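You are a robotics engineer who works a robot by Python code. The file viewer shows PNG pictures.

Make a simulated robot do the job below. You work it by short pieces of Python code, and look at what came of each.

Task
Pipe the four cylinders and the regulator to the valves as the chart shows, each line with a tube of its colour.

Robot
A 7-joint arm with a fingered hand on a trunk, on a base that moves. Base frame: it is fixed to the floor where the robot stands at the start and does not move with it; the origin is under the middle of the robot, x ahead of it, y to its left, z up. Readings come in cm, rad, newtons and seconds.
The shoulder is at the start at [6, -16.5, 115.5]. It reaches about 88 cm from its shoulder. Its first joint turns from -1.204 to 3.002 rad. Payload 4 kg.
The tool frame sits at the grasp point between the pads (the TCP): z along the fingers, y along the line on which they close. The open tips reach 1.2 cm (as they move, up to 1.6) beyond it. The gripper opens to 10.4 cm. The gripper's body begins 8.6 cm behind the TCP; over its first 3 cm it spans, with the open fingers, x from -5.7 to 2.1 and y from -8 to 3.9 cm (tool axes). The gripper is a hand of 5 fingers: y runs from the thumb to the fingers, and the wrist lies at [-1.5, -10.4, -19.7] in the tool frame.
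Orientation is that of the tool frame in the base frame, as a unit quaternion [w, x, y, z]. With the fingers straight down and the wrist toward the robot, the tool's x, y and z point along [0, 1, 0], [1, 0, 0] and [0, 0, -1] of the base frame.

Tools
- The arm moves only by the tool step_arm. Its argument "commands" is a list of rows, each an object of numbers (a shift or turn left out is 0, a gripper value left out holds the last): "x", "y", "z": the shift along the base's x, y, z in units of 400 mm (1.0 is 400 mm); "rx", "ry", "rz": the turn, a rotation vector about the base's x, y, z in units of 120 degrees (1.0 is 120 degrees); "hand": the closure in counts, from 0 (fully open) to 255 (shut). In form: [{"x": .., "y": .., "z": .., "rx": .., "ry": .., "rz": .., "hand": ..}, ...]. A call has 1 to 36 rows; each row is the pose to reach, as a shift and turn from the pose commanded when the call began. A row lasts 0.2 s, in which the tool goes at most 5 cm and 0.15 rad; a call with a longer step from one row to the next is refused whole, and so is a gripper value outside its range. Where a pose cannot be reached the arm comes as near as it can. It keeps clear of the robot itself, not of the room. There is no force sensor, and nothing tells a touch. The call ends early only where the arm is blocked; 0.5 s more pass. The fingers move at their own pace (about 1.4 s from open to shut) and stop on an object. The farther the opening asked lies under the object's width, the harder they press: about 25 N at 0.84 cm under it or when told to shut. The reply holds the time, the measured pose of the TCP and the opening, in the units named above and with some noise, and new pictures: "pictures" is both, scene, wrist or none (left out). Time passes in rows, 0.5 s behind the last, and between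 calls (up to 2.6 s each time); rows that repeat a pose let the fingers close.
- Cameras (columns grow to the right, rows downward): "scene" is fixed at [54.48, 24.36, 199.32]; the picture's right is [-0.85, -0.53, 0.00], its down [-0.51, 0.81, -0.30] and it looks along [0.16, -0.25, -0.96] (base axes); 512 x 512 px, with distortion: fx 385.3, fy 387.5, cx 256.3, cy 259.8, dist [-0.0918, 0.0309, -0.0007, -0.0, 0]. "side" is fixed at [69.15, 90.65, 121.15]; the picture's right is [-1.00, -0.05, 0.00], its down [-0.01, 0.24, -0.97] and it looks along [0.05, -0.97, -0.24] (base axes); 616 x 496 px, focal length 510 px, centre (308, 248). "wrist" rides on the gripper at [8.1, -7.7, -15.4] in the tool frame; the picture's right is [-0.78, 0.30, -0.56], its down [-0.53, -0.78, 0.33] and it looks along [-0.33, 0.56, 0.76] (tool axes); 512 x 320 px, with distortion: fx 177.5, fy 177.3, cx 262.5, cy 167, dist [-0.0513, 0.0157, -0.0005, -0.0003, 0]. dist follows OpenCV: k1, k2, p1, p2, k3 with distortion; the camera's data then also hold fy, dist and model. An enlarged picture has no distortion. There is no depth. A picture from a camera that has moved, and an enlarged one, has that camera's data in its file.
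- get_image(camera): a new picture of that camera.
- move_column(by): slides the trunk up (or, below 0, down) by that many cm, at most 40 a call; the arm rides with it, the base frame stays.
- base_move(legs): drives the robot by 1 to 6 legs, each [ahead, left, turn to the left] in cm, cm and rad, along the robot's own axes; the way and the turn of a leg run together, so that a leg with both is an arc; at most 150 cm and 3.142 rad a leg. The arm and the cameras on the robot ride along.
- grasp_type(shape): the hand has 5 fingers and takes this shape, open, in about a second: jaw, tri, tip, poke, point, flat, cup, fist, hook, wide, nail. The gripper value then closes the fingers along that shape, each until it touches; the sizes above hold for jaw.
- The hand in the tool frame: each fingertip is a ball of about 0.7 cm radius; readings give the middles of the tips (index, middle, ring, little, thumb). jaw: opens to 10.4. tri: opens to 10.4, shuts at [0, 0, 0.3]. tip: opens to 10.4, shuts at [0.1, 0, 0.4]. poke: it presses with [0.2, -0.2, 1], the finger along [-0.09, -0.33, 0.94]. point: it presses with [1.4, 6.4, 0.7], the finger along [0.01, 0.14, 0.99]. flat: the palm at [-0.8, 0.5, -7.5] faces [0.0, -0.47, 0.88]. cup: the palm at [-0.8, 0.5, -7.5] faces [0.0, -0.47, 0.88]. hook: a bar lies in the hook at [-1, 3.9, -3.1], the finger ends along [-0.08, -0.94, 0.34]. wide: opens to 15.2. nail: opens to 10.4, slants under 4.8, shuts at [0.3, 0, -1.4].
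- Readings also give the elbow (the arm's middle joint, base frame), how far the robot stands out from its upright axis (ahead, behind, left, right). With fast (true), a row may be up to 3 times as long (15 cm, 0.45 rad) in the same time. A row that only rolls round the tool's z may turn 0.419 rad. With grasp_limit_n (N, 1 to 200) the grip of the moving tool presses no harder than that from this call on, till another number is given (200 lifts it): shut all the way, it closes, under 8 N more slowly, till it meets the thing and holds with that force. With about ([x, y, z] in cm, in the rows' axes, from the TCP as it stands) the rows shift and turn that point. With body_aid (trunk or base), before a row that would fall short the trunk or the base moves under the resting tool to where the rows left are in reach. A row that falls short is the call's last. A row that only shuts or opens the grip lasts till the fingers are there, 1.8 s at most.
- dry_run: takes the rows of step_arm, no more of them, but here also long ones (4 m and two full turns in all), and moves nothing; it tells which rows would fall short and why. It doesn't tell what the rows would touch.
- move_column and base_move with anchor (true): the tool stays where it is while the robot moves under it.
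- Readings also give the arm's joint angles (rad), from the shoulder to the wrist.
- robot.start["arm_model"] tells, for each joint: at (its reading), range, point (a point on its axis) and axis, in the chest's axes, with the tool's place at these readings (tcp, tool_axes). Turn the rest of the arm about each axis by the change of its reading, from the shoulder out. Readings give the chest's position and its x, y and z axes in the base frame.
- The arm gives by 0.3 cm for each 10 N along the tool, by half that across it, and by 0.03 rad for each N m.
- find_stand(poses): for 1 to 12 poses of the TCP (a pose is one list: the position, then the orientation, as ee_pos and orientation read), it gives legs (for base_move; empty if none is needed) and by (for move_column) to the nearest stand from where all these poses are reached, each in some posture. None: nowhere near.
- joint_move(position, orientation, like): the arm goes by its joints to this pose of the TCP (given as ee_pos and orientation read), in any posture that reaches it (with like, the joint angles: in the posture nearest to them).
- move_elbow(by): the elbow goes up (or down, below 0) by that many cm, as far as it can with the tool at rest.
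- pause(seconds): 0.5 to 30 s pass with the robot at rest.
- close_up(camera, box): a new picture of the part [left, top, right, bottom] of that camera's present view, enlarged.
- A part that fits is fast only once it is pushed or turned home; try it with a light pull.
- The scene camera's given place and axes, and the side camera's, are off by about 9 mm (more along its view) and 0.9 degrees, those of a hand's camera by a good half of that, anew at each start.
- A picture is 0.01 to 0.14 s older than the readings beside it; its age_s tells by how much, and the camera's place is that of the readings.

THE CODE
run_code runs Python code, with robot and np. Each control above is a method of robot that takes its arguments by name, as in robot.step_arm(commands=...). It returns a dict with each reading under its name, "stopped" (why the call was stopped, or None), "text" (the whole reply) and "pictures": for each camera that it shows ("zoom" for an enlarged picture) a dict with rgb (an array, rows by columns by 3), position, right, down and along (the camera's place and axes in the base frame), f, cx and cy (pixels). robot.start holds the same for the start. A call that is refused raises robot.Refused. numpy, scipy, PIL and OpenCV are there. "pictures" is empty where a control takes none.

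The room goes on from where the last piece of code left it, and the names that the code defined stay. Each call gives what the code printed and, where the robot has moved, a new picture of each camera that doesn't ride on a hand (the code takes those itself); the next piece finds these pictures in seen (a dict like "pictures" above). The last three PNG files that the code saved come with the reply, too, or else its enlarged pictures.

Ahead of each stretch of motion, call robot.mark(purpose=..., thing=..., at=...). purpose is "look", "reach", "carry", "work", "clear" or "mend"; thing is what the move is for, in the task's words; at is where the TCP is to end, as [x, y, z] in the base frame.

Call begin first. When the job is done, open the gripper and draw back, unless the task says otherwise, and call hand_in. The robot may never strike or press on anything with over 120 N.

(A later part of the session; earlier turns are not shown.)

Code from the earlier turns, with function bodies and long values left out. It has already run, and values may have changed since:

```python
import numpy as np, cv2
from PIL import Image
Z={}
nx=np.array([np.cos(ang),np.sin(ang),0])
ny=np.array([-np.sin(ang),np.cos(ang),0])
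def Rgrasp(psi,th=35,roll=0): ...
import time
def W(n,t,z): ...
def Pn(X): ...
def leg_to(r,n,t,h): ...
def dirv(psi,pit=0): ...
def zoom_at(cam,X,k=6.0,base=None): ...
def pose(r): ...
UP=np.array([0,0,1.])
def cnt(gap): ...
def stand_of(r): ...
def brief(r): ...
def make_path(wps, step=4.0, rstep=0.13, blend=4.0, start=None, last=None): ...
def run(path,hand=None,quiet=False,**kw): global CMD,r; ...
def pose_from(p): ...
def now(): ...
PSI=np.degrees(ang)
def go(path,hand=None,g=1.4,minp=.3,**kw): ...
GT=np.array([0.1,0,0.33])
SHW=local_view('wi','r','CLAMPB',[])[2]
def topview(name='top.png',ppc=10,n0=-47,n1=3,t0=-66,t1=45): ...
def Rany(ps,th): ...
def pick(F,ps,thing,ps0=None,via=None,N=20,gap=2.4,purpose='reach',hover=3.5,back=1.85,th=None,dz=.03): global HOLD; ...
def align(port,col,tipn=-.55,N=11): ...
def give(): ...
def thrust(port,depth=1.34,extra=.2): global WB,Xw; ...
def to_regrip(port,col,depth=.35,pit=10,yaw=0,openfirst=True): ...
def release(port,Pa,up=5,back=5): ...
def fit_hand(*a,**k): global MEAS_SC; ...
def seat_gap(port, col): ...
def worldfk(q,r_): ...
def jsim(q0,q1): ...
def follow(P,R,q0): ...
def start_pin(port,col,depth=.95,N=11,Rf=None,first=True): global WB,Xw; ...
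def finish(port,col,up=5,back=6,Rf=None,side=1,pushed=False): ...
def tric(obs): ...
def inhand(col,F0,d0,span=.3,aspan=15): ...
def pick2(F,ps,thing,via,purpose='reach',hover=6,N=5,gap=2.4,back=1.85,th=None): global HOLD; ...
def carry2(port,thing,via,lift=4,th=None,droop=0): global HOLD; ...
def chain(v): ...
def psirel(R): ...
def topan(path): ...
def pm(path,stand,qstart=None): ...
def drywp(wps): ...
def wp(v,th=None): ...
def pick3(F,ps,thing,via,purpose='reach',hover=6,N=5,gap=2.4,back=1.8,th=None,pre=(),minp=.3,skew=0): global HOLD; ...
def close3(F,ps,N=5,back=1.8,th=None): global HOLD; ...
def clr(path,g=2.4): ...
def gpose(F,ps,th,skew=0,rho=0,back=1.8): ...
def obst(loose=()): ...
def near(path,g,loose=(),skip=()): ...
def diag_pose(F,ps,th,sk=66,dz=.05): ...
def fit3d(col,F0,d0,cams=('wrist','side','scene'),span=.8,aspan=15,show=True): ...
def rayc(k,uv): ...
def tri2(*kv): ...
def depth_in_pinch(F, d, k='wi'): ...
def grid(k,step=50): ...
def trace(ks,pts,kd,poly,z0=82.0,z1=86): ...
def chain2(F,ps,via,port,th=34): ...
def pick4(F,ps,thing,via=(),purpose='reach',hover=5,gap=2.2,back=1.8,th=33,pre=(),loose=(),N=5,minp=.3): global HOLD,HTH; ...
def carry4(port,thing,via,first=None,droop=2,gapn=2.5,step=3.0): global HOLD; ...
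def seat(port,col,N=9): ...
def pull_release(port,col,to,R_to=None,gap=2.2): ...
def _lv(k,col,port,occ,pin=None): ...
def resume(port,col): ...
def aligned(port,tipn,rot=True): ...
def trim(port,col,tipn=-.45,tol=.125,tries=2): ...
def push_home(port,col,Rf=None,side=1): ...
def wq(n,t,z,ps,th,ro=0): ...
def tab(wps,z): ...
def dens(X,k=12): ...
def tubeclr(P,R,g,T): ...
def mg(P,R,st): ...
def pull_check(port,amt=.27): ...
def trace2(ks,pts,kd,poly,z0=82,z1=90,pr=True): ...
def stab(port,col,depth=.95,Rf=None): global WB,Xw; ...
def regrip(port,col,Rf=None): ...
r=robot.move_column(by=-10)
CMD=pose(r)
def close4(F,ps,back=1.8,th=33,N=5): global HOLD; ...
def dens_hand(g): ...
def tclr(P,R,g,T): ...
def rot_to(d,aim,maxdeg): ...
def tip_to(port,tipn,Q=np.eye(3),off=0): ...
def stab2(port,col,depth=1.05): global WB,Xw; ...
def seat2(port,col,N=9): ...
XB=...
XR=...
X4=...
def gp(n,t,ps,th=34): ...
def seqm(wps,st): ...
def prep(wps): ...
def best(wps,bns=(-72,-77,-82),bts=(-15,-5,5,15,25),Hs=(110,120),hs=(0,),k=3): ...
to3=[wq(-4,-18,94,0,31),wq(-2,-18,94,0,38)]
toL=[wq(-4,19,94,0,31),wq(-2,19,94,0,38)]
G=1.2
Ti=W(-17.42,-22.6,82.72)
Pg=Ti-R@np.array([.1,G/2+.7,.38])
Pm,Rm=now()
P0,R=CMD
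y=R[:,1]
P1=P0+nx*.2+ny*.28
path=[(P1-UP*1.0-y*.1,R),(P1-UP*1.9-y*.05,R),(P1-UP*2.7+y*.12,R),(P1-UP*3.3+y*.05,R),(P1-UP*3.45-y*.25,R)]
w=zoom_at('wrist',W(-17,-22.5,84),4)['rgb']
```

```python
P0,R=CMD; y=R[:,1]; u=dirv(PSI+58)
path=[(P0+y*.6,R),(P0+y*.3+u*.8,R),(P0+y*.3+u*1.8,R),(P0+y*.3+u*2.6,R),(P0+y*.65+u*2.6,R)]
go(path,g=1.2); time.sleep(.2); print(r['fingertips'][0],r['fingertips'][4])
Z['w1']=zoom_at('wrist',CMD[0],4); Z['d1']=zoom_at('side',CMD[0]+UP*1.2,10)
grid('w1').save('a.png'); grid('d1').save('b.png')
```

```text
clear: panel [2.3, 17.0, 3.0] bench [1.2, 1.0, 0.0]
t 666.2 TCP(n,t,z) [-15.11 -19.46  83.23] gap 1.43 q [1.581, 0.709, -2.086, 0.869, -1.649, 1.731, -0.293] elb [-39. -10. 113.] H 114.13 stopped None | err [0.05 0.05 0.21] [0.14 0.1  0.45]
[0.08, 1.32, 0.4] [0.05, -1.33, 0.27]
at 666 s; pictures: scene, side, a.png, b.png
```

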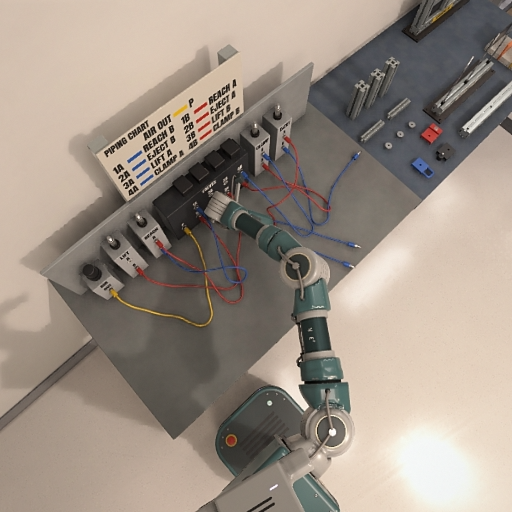

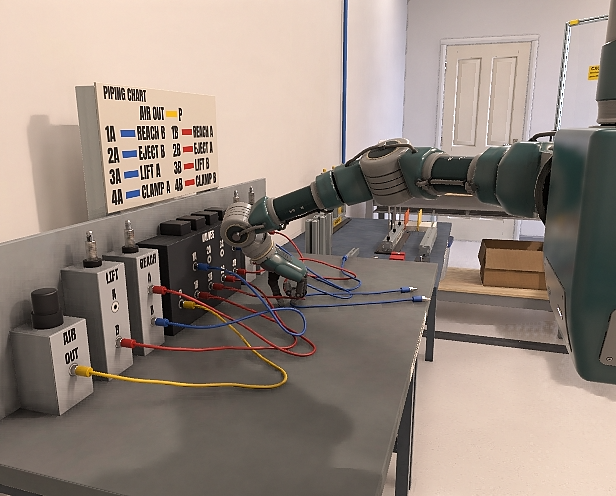

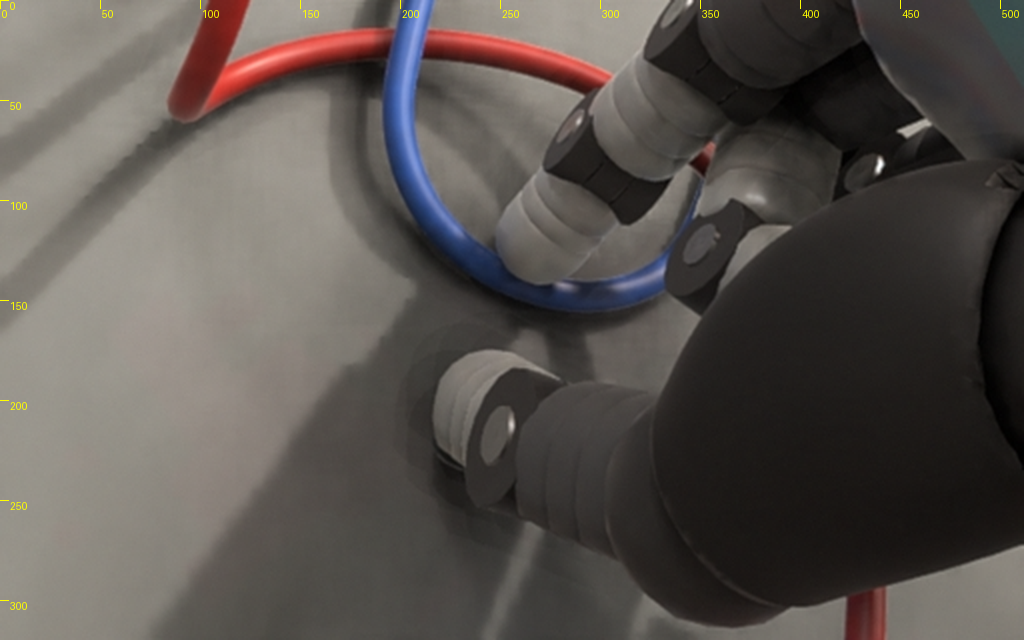

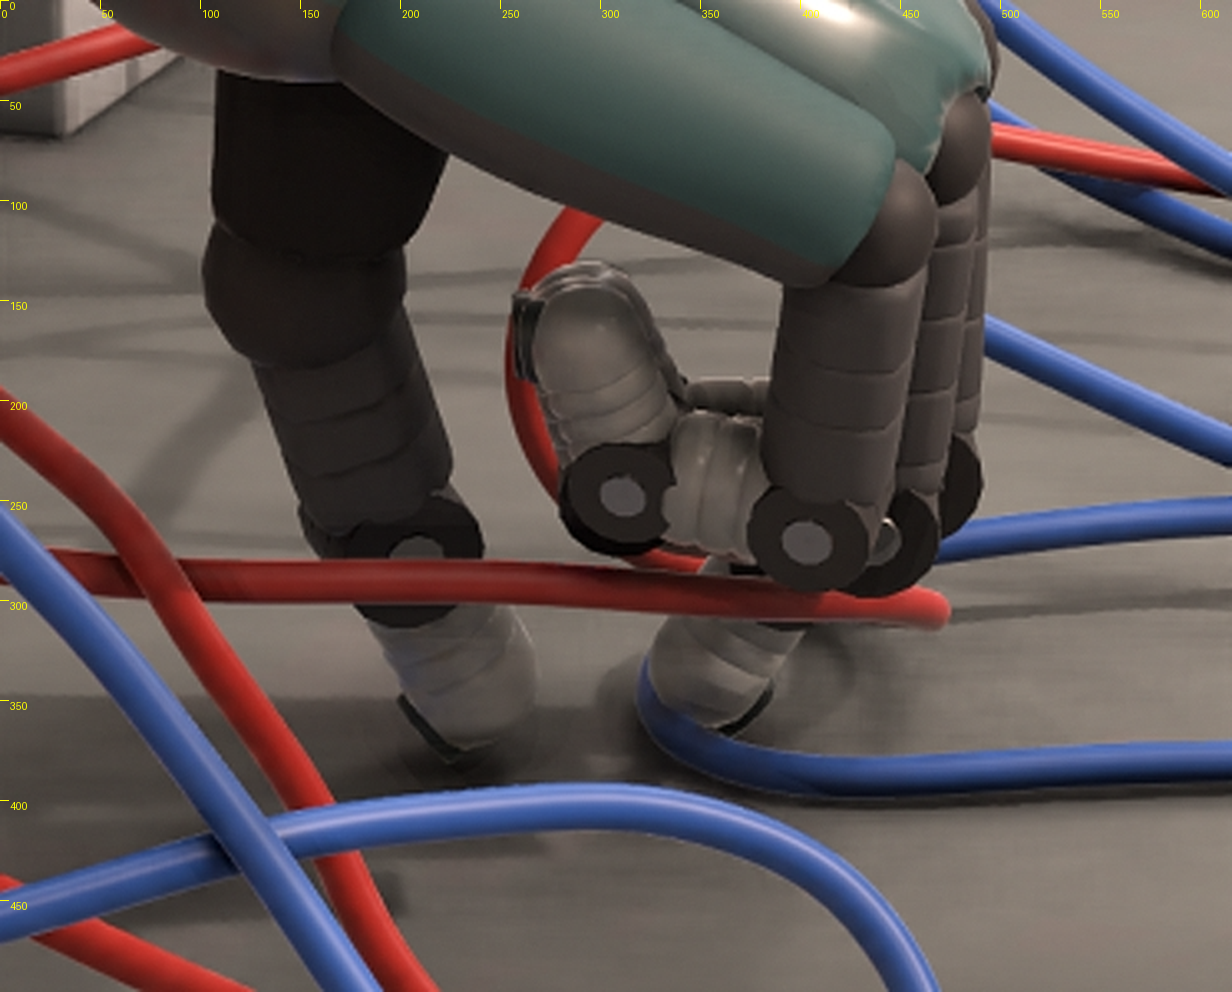

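```python
Xb=trace2('w1',[(228,127),(245,138),(260,144),(280,148),(300,149),(320,143),(335,130),(347,100)],'d1',[(330,322),(326,338),(326,355),(340,372),(370,383),(410,388),(500,385)],82,84.5)
Pm,Rm=pose_from(Z['w1']); print('index',Pn(Pm+SHW+Rm@np.array(r['fingertips'][0])).round(2),'thumb',Pn(Pm+SHW+Rm@np.array(r['fingertips'][4])).round(2))
Xi,e=tri2(('w1',(271,118)),('d1',(352,336))); print('index seen',Pn(Xi).round(2),e)
Z['s1']=zoom_at('scene',W(-17,-23,84),8); grid('s1').save('a.png')
```

```text
(228, 127) [-15.1  -21.    82.02] 0.1
(245, 138) [-15.27 -20.44  82.1 ] 1.4
(260, 144) [-15.45 -20.02  82.26] 0.5
(280, 148) [-15.62 -19.57  82.72] 0.2
(300, 149) [-15.81 -19.2   83.22] 0.2
(320, 143) [-17.18 -18.9   82.14] 0.3
(335, 130) [-17.92 -18.9   82.14] 0.3
(347, 100) [-19.02 -19.36  82.16] 1.1
index [-16.21 -20.39  82.65] thumb [-13.93 -19.04  82.76]
index seen [-15.99 -20.39  82.69] [0.04, 0.04]
at 666 s; pictures: a.png
```

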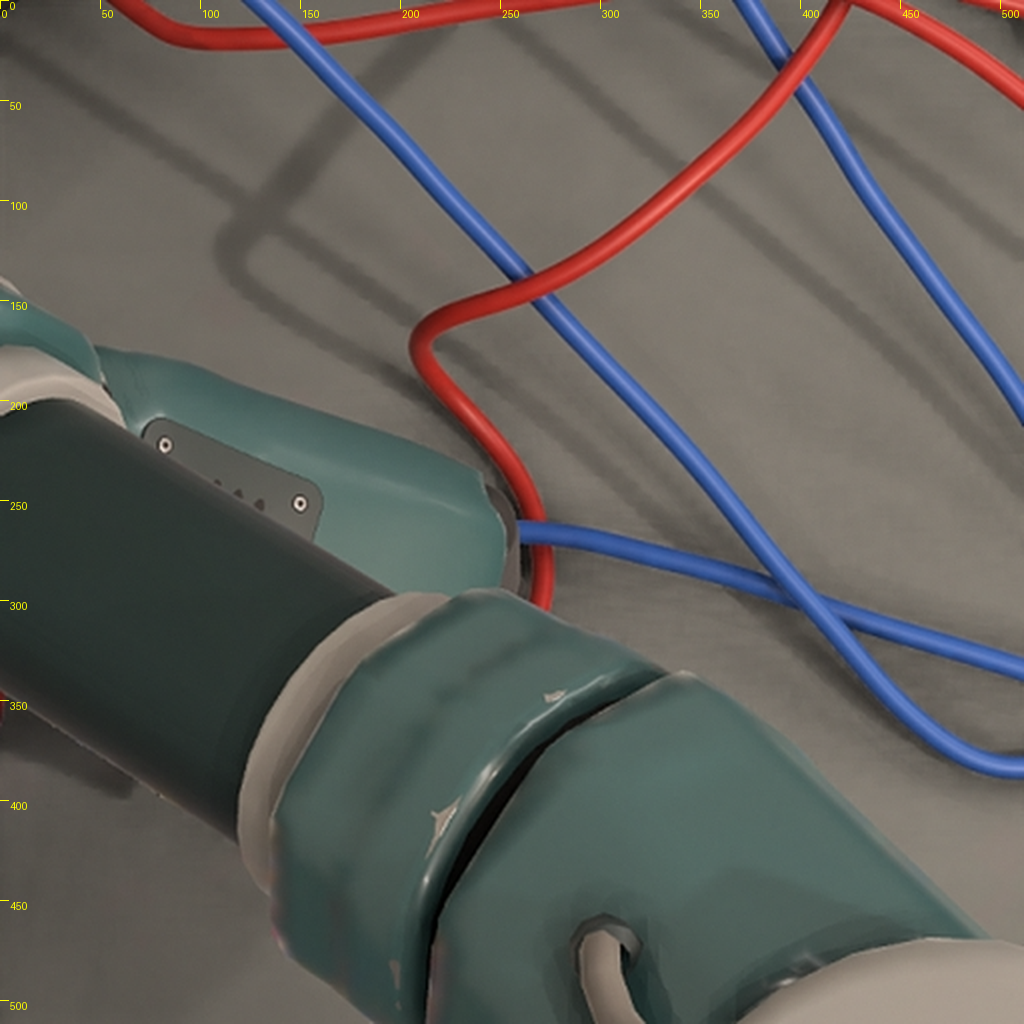

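```python
P0,R=CMD; y=R[:,1]; C=P0+R@GT; R2=Rgrasp(PSI-70,4); C2=C+y*.75+dirv(PSI-61)*.7+UP*.05
path=make_path([(C2-R2@GT,R2)],step=1,rstep=.11); print(clr(path,1.2)); go(path,g=1.2,minp=.2); time.sleep(.2)
Z['w1']=zoom_at('wrist',CMD[0],4); Z['d1']=zoom_at('side',CMD[0]+UP*1.2,10)
grid('w1').save('a.png'); grid('d1').save('b.png')
```

```text
clear: panel [0.3, 17.0, 3.0] bench [1.2, 1.0, 0.0]
clear: panel [0.3, 17.0, 3.0] bench [1.2, 1.0, 0.0]
t 667.5 TCP(n,t,z) [-15.36 -20.49  83.29] gap 1.13 q [1.477, 0.569, -2.021, 0.394, -1.517, 1.834, -0.539] elb [-37.  -6. 111.] H 114.21 stopped None | err [0.07 0.02 0.2 ] [0.59 0.04 0.01]
at 667 s; pictures: scene, side, a.png, b.png
```

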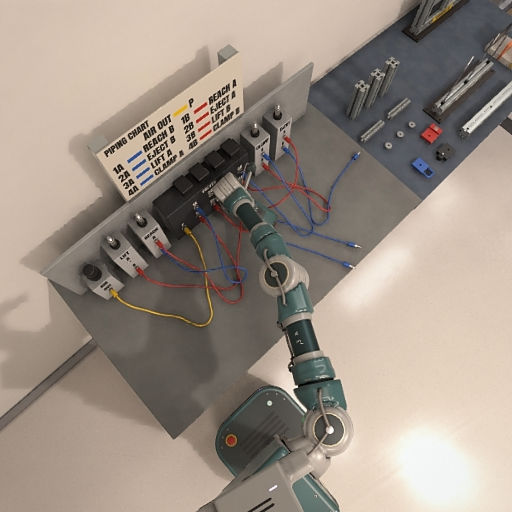

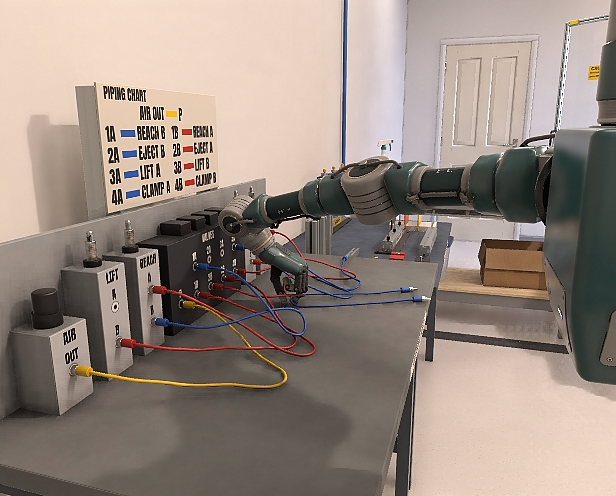

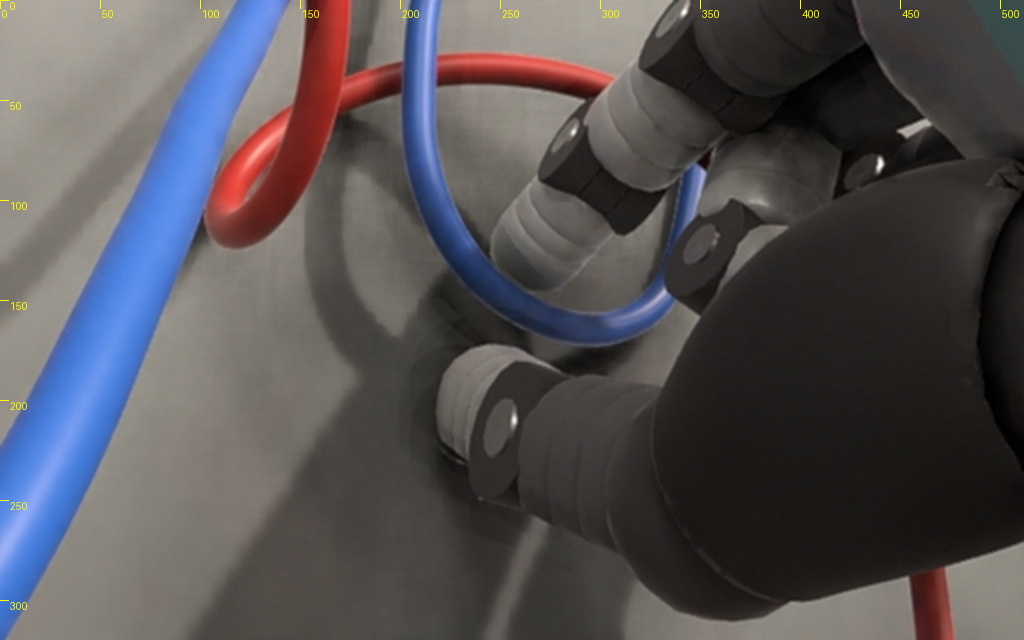

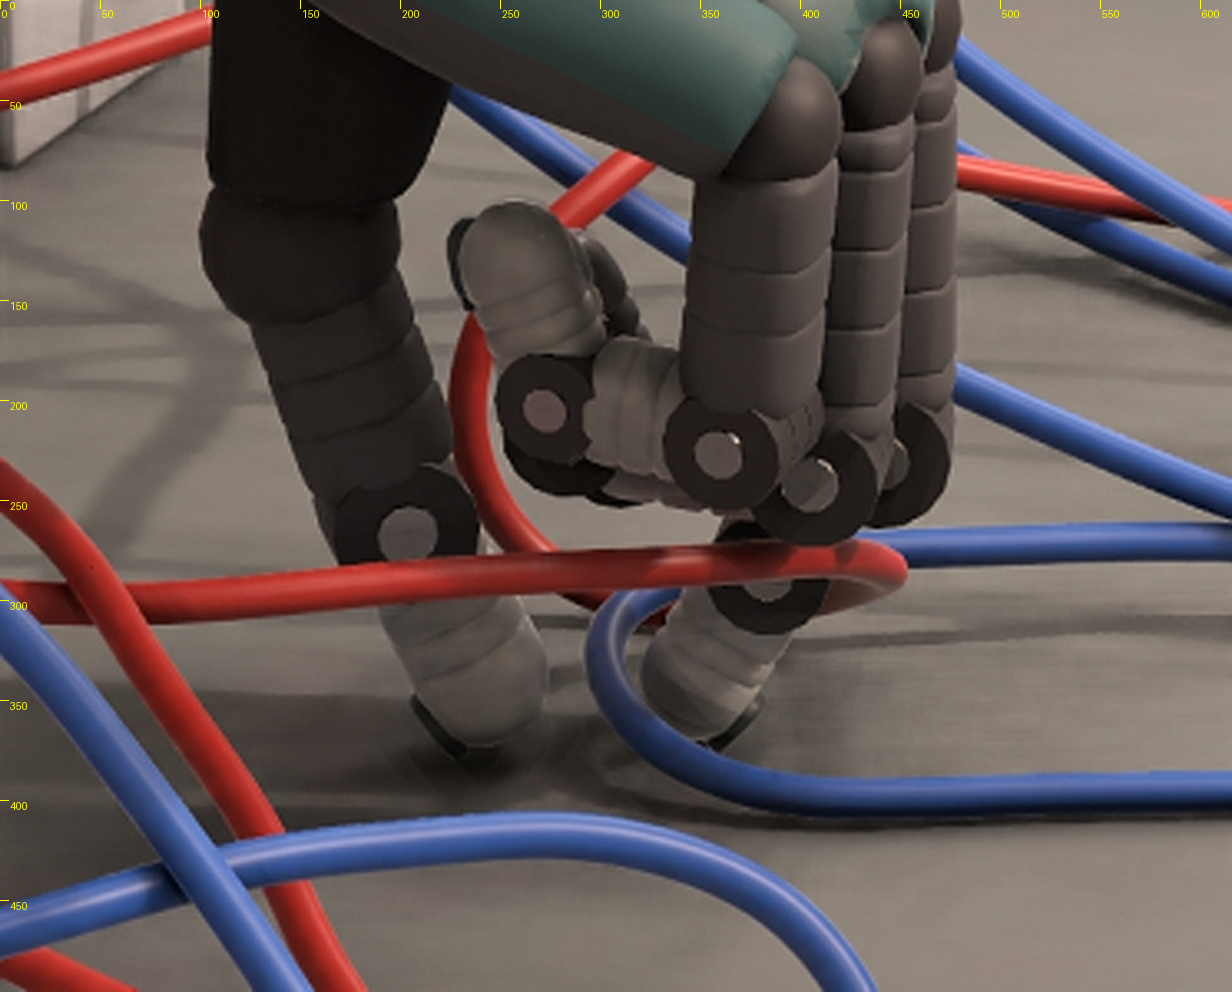

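```python
Xb=trace2('w1',[(215,95),(230,128),(250,147),(275,160),(300,163),(322,155)],'d1',[(335,297),(315,303),(303,318),(303,338),(317,360),(345,380),(390,394)],82,84.5)
Xi,e=tri2(('w1',(270,121)),('d1',(351,342))); print('index seen',Pn(Xi).round(2),e)
P0,R=CMD; run([(P0-UP*.08,R)],255,grasp_limit_n=14,quiet=True); time.sleep(.2); print(r['fingertips'][0],r['fingertips'][4],r['finger_gap'])
Z['w1']=zoom_at('wrist',CMD[0],5); Z['d1']=zoom_at('side',CMD[0]+UP*1.2,12)
Image.fromarray(np.vstack([np.array(Image.fromarray(Z['w1']['rgb']).resize((616,385))),Z['d1']['rgb']])).save('a.png')
```

```text
(215, 95) [-15.35 -22.94  83.1 ] 4.0
(230, 128) [-15.   -22.01  83.08] 0.4
(250, 147) [-15.08 -21.23  83.06] 0.3
(275, 160) [-15.35 -20.46  83.14] 0.2
(300, 163) [-15.58 -19.99  83.62] 0.3
(322, 155) [-17.23 -19.17  82.38] 0.2
index seen [-16.33 -21.15  82.7 ] [0.08, 0.08]
[0.1, 0.92, 0.44] [-0.03, -0.97, 0.28] 0.12
at 668 s; pictures: scene, side, a.png
```

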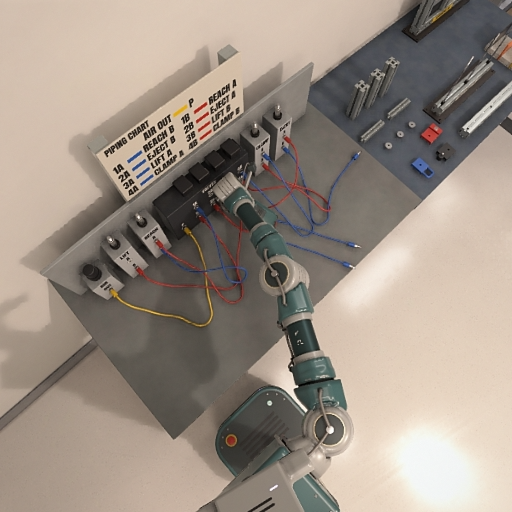

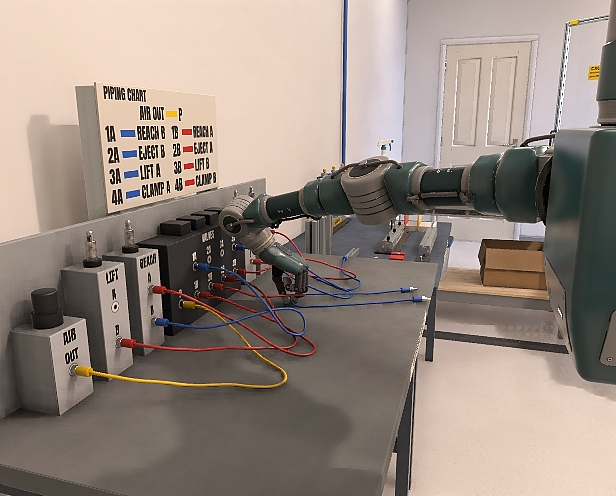

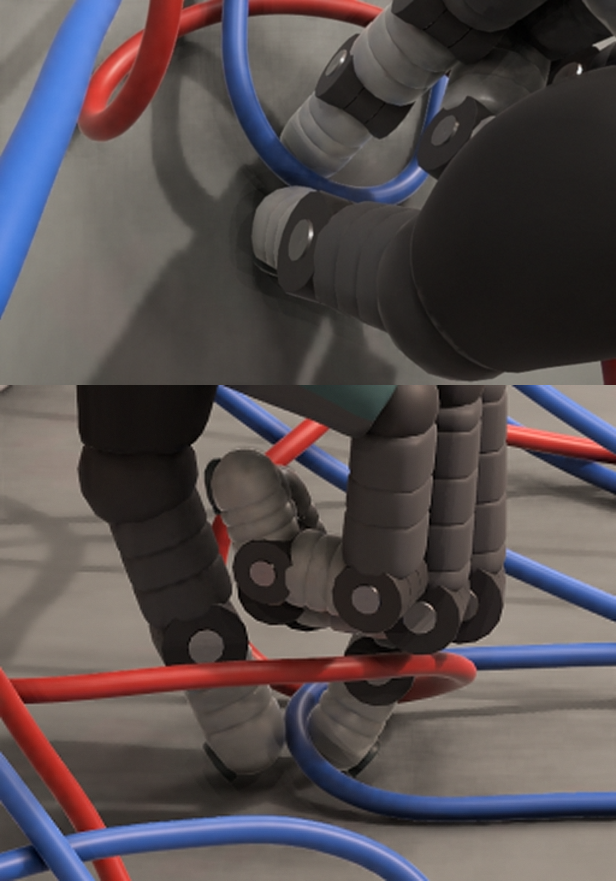

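```python
P0,R=CMD; run([(P0+UP*.28,R),(P0+UP*.28,R),(P0+UP*.28,R)],255,grasp_limit_n=25,quiet=True); time.sleep(.2); print(r['fingertips'][0],r['fingertips'][4],r['finger_gap'])
Z['w1']=zoom_at('wrist',CMD[0],5); Z['d1']=zoom_at('side',CMD[0]+UP*1.2,12)
Image.fromarray(np.vstack([np.array(Image.fromarray(Z['w1']['rgb']).resize((616,385))),Z['d1']['rgb']])).save('a.png')
```

```text
[0.23, 0.26, 0.4] [-0.21, -0.44, 0.26] 0.01
at 670 s; pictures: scene, side, a.png
```

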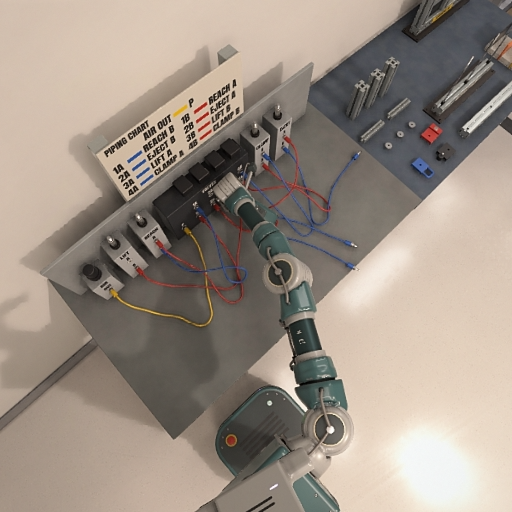

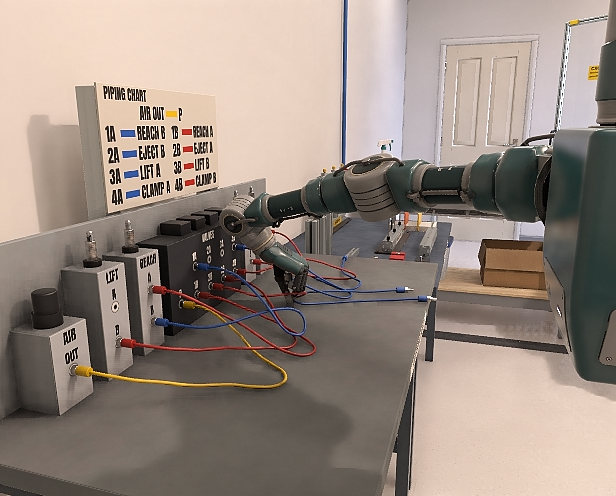

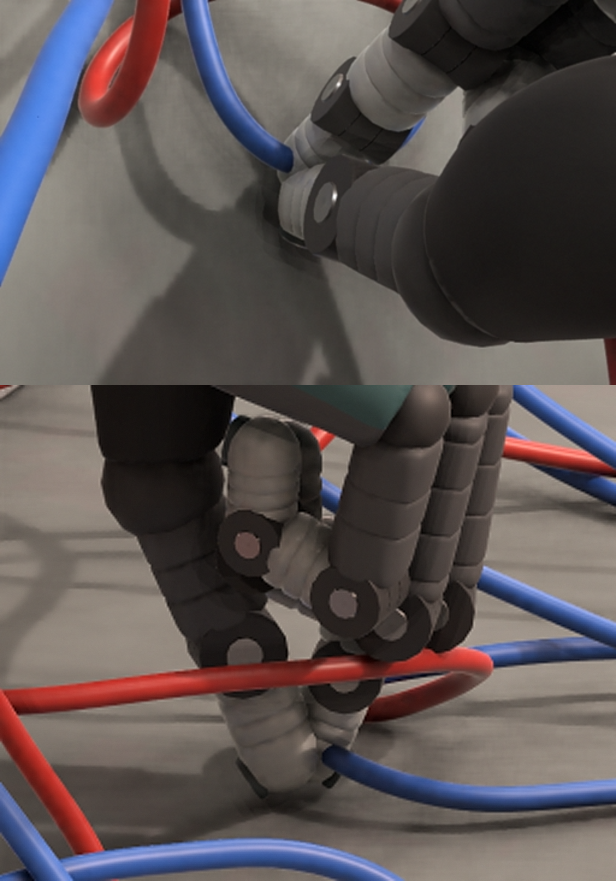

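```python
robot.mark(purpose='carry',thing='blue tube: lift it out of the other lines',at=W(-18,-20,123).round(1).tolist())
path=make_path([wq(-16,-20.8,88,-64,9),wq(-17,-21,99,-35,12)],step=3.0); print(pm(path,stand_of(r),np.array(r['joint angles']))[0])
go(path,g=.2,minp=.1,grasp_limit_n=12); time.sleep(.2); print(r['fingertips'][0],r['fingertips'][4],r['finger_gap'])
Z['w1']=zoom_at('wrist',CMD[0],4); Z['d1']=zoom_at('side',CMD[0]-UP*7-nx*4,3.6)
Image.fromarray(Z['w1']['rgb']).save('a.png'); Image.fromarray(Z['d1']['rgb']).resize((1232,992),Image.LANCZOS).save('b.png')
```

```text
(0.24, [1.6, 0.6, -2.3, 0.5, -1.3, 1.8, -0.5], [2.1, 0.9, -2.3, 1.3, -1.7, 1.8, -0.6])
clear: panel [0.8, 17.0, 0.0] bench [2.5, 1.0, 0.0]
t 672.2 TCP(n,t,z) [-17.19 -21.1   99.14] gap 0.01 q [2.025, 0.967, -2.155, 1.347, -1.833, 1.833, -0.641] elb [-47. -16. 122.] H 114.01 stopped None | err [-0.21 -0.04  0.14] [0.04 0.08 0.23]
[0.26, 0.27, 0.43] [-0.08, -0.52, 0.34] 0.01
at 672 s; pictures: scene, side, a.png, b.png
```

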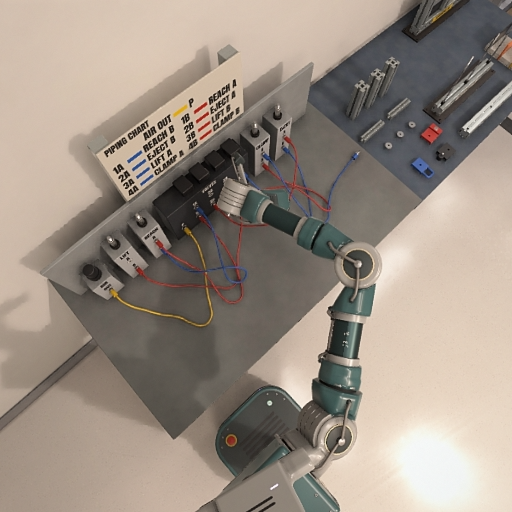

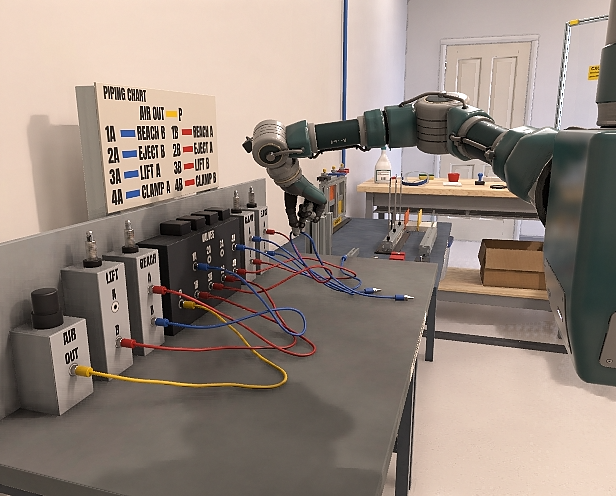

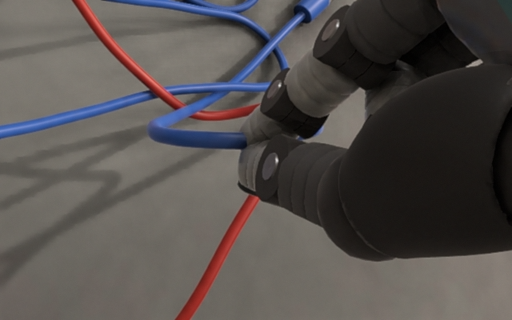

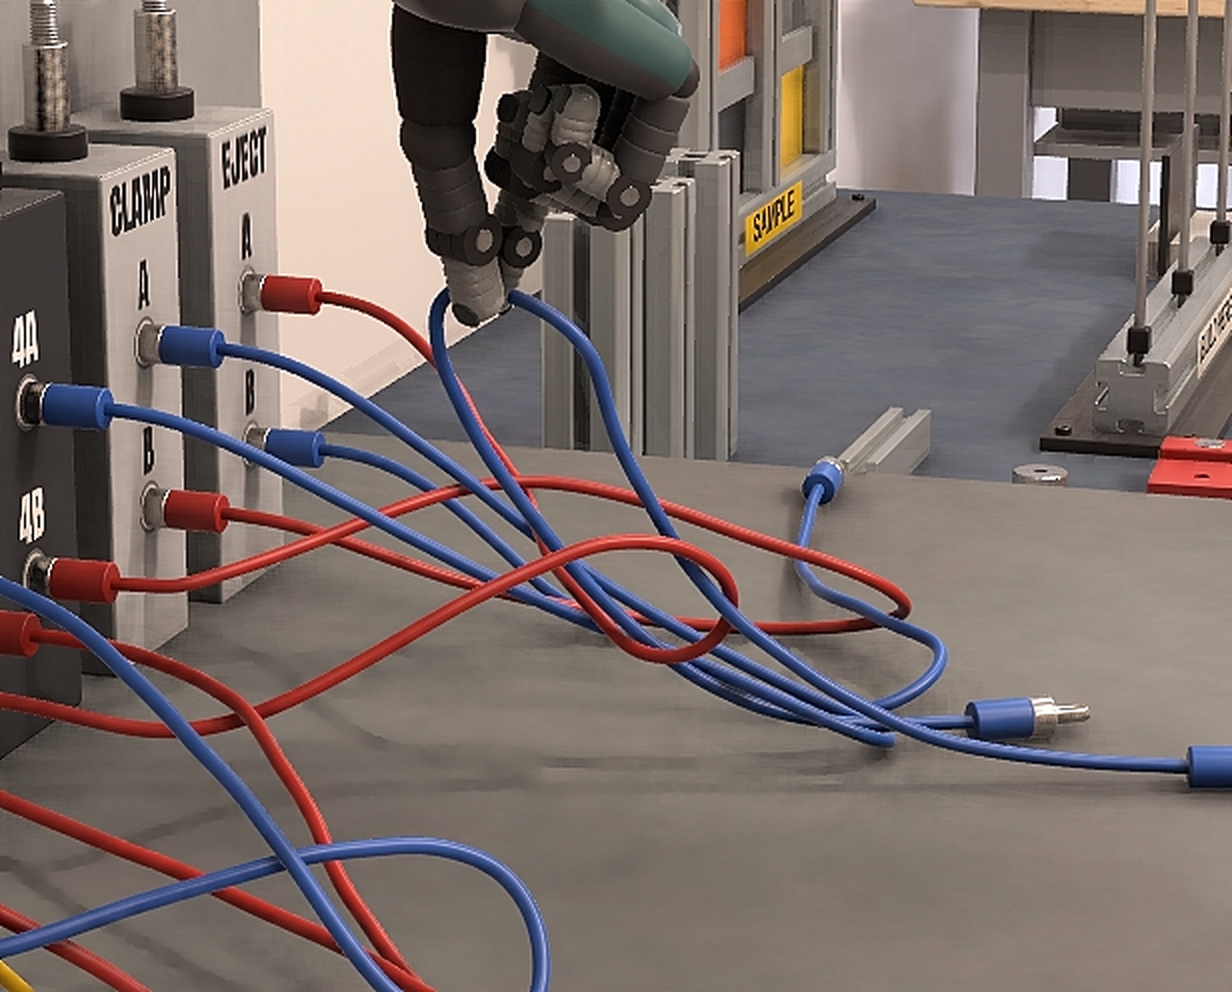

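```python
r=robot.move_column(by=25); CMD=pose(r); brief(r); print(r['fingertips'][0],r['fingertips'][4])
Z['d1']=zoom_at('side',W(-20,-21,104),2.2); Image.fromarray(Z['d1']['rgb']).resize((1232,992),Image.LANCZOS).save('b.png')
```

```text
t 676.1 TCP(n,t,z) [-17.09 -21.17 123.98] gap 0.01 q [2.028, 0.965, -2.162, 1.347, -1.827, 1.827, -0.637] elb [-47. -16. 147.] H 139.02 stopped None | err [0. 0. 0.] [0. 0. 0.]
[0.26, 0.27, 0.43] [-0.08, -0.52, 0.34]
at 677 s; pictures: scene, side, b.png
```

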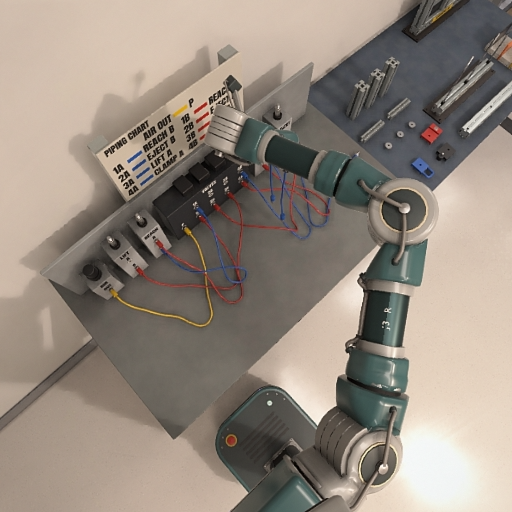

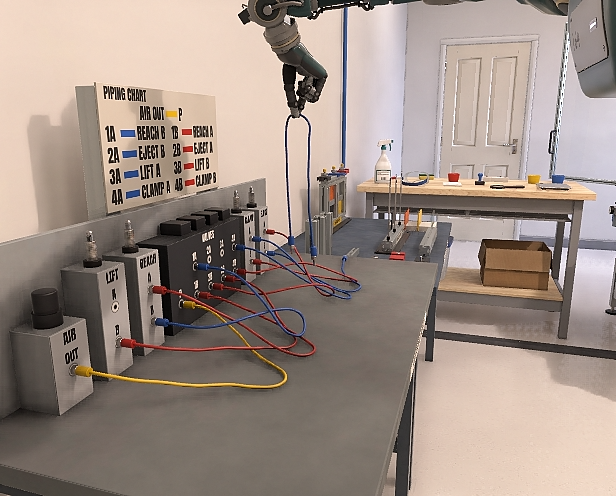

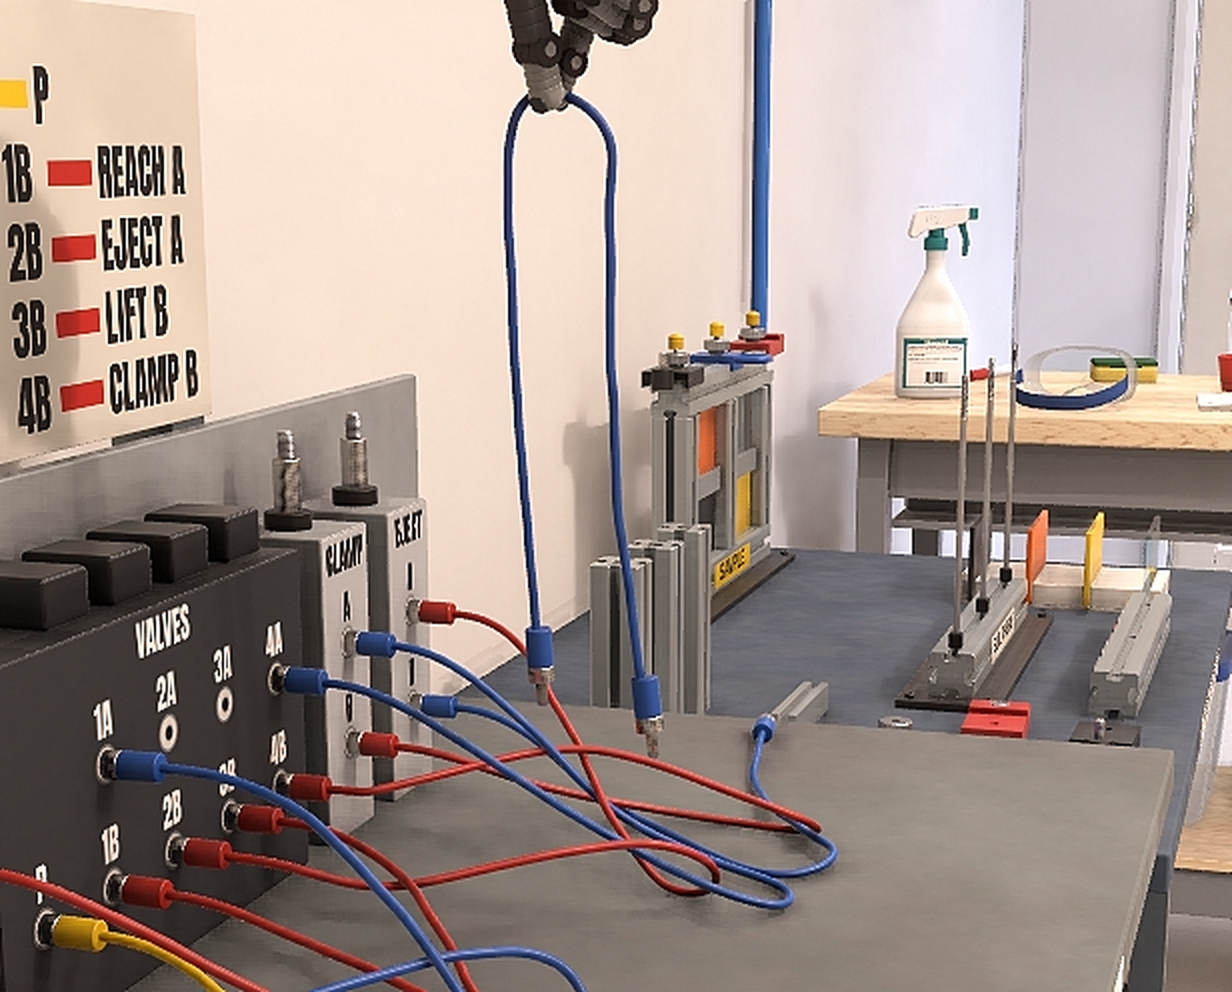

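```python
for bn in (-75,-78,-81):
    dn=bn+72
    print(bn,'high',seqm([wq(-17+dn,-21,124,-35,12),wq(-31,-7,122.5,-15,8)],(bn,27,0,139)),
      'lay',seqm([wq(-31,-7,112.5,-15,8),wq(-33,-20,107,-15,8),wq(-35,-30,99,-15,8),wq(-36,-34,91,-15,8),wq(-33,-25,96,10,15)],(bn,27,0,129)),
      [(H,seqm([wq(-33,-25,96,10,15),wq(-29,-10,88,70,34),gp(-28.5,-8,72),wq(-15,-14,95,25,34)]+to3,(bn,27,0,H)),
          seqm([wq(-14,-14,100,10,34),wq(-30,-4,92,70,34),gp(-34,-2,97),wq(-18,12,97,50,34)]+toL,(bn,27,0,H))) for H in (108,114,120)])
```

```text
-75 high 0.24 lay 0.34 [(108, 0.33, -2.55), (114, 0.38, 0.04), (120, 0.31, -0.08)]
-78 high 0.21 lay 0.23 [(108, 0.41, -2.54), (114, 0.44, 0.05), (120, 0.35, -0.07)]
-81 high 0.2 lay 0.24 [(108, 0.55, 0.14), (114, 0.49, 0.05), (120, 0.41, -0.06)]
at 677 s; pictures: none, as the robot has not moved
```

```python
robot.mark(purpose='carry',thing='blue tube: lay it on the free front of the bench',at=W(-36,-34,91).round(1).tolist())
r=robot.base_move(legs=[leg_to(r,-78,27,0)]); CMD=pose(r); brief(r); print(np.round(stand_of(r),1))
p=make_path([wq(-31,-7,123,-15,8)],step=1.9,rstep=.06); print(len(p)); go(p,g=.2)
r=robot.move_column(by=-10); CMD=pose(r); brief(r)
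Z['d1']=zoom_at('side',W(-30,-7,97),2.2); Image.fromarray(Z['d1']['rgb']).resize((1232,992),Image.LANCZOS).save('b.png')
```

```text
t 678.9 TCP(n,t,z) [-22.95 -21.37 124.11] gap 0.01 q [2.03, 0.967, -2.162, 1.349, -1.827, 1.827, -0.637] elb [-53. -16. 147.] H 139.06 stopped None | err [0. 0. 0.] [0. 0. 0.]
[-77.5  26.8   0.1 139.1]
11
clear: panel [12.3, 18.0, 0.0] bench [9.0, 0.0, 0.0]
t 682.9 TCP(n,t,z) [-30.53  -7.11 122.84] gap 0.01 q [2.098, 1.031, -2.122, 1.957, -1.766, 1.918, -0.464] elb [-55. -18. 148.] H 138.99 stopped None | err [ 0.42 -0.23 -0.16] [ 0.23  0.33 -0.15]
t 684.9 TCP(n,t,z) [-30.71  -7.07 112.88] gap 0.01 q [2.1, 1.033, -2.126, 1.963, -1.773, 1.916, -0.459] elb [-55. -18. 138.] H 129.09 stopped None | err [0. 0. 0.] [0. 0. 0.]
at 685 s; pictures: scene, side, b.png
```

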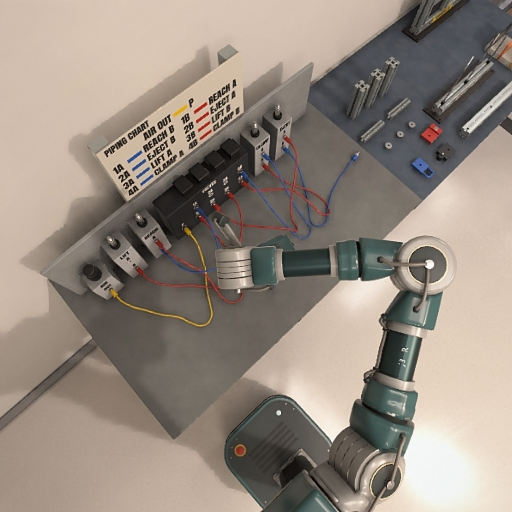

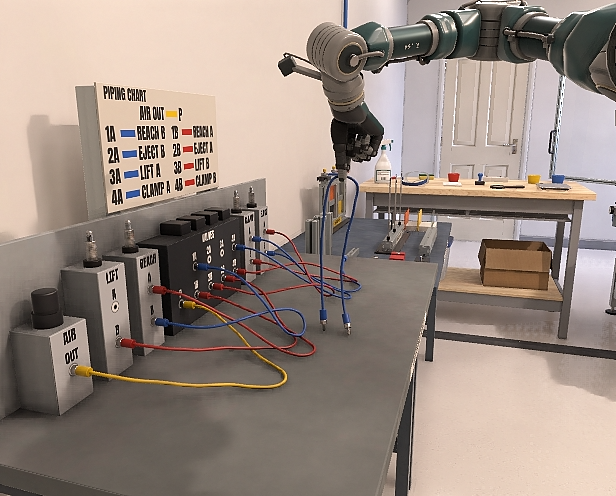

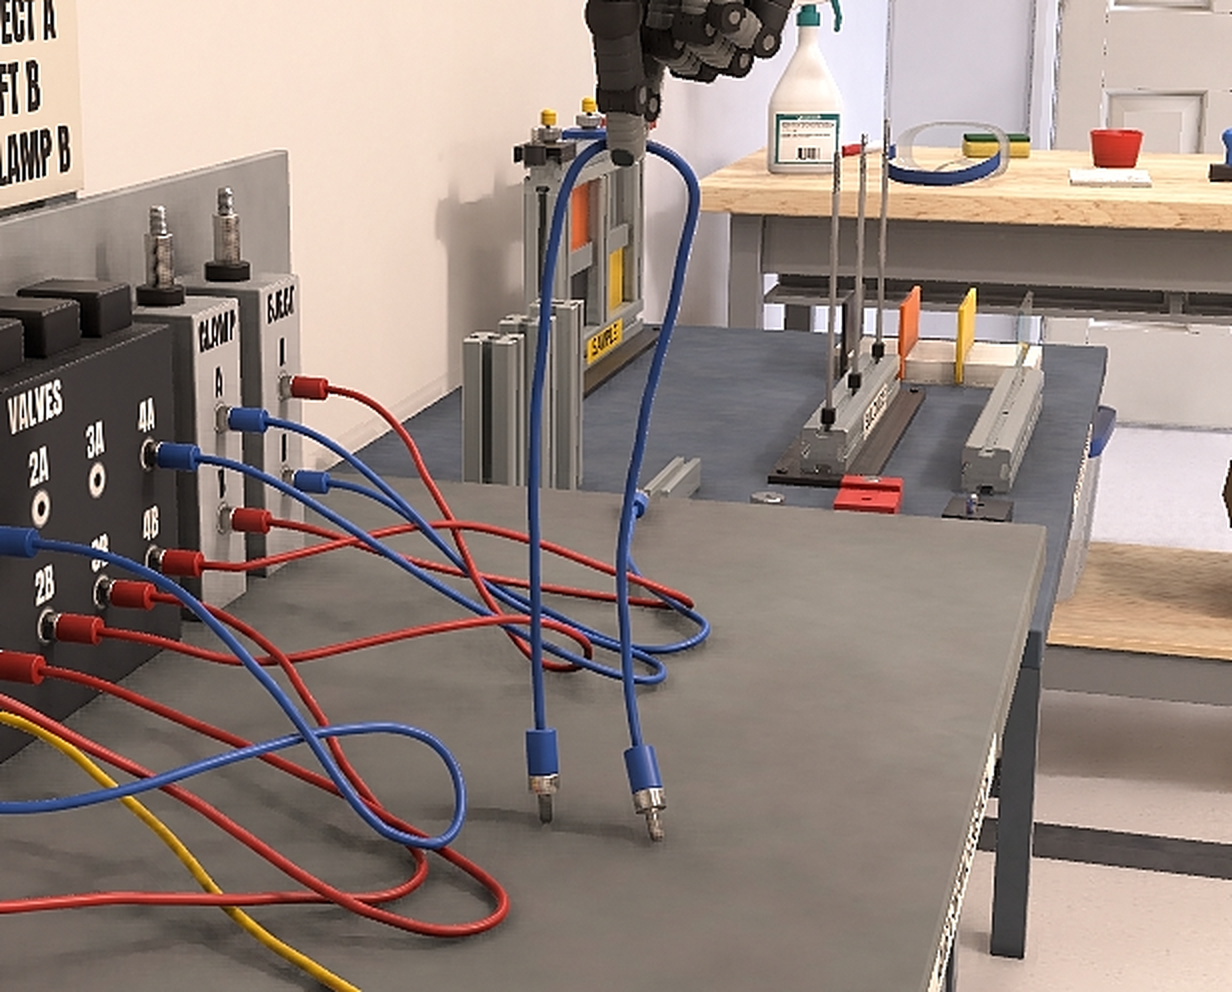

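```python
p=make_path([wq(-33.2,-20,108.3,-15,8),wq(-35.8,-31,99.5,-14,8),wq(-37.2,-36,89,-14,8)],step=2.8); go(p,g=.2,quiet=True)
Z['d1']=zoom_at('side',W(-33,-20,86),3.2); Image.fromarray(Z['d1']['rgb']).save('a.png')
robot.mark(purpose='clear',thing='blue tube',at=W(-35,-30,98).round(1).tolist())
p=[CMD]+make_path([wq(-37,-36,93,-14,8),wq(-35,-30,98,0,12)],step=3); go(p,cnt(4),4); time.sleep(.2)
Z['d1']=zoom_at('side',W(-33,-18,86),2.6); Image.fromarray(Z['d1']['rgb']).resize((1232,992),Image.LANCZOS).save('b.png'); topview()
```

```text
clear: panel [20.6, 18.0, 0.0] bench [7.1, 1.0, 16.0]
clear: panel [26.9, 18.0, 2.0] bench [7.1, 1.0, 0.0]
t 691.5 TCP(n,t,z) [-34.98 -29.98  97.8 ] gap 3.87 q [1.838, 1.597, -2.18, 1.785, -2.365, 1.276, -1.063] elb [-71. -23. 128.] H 128.57 stopped None | err [ 0.02  0.02 -0.2 ] [ 0.12  0.06 -0.29]
at 692 s; pictures: scene, side, a.png, b.png, top.png
```

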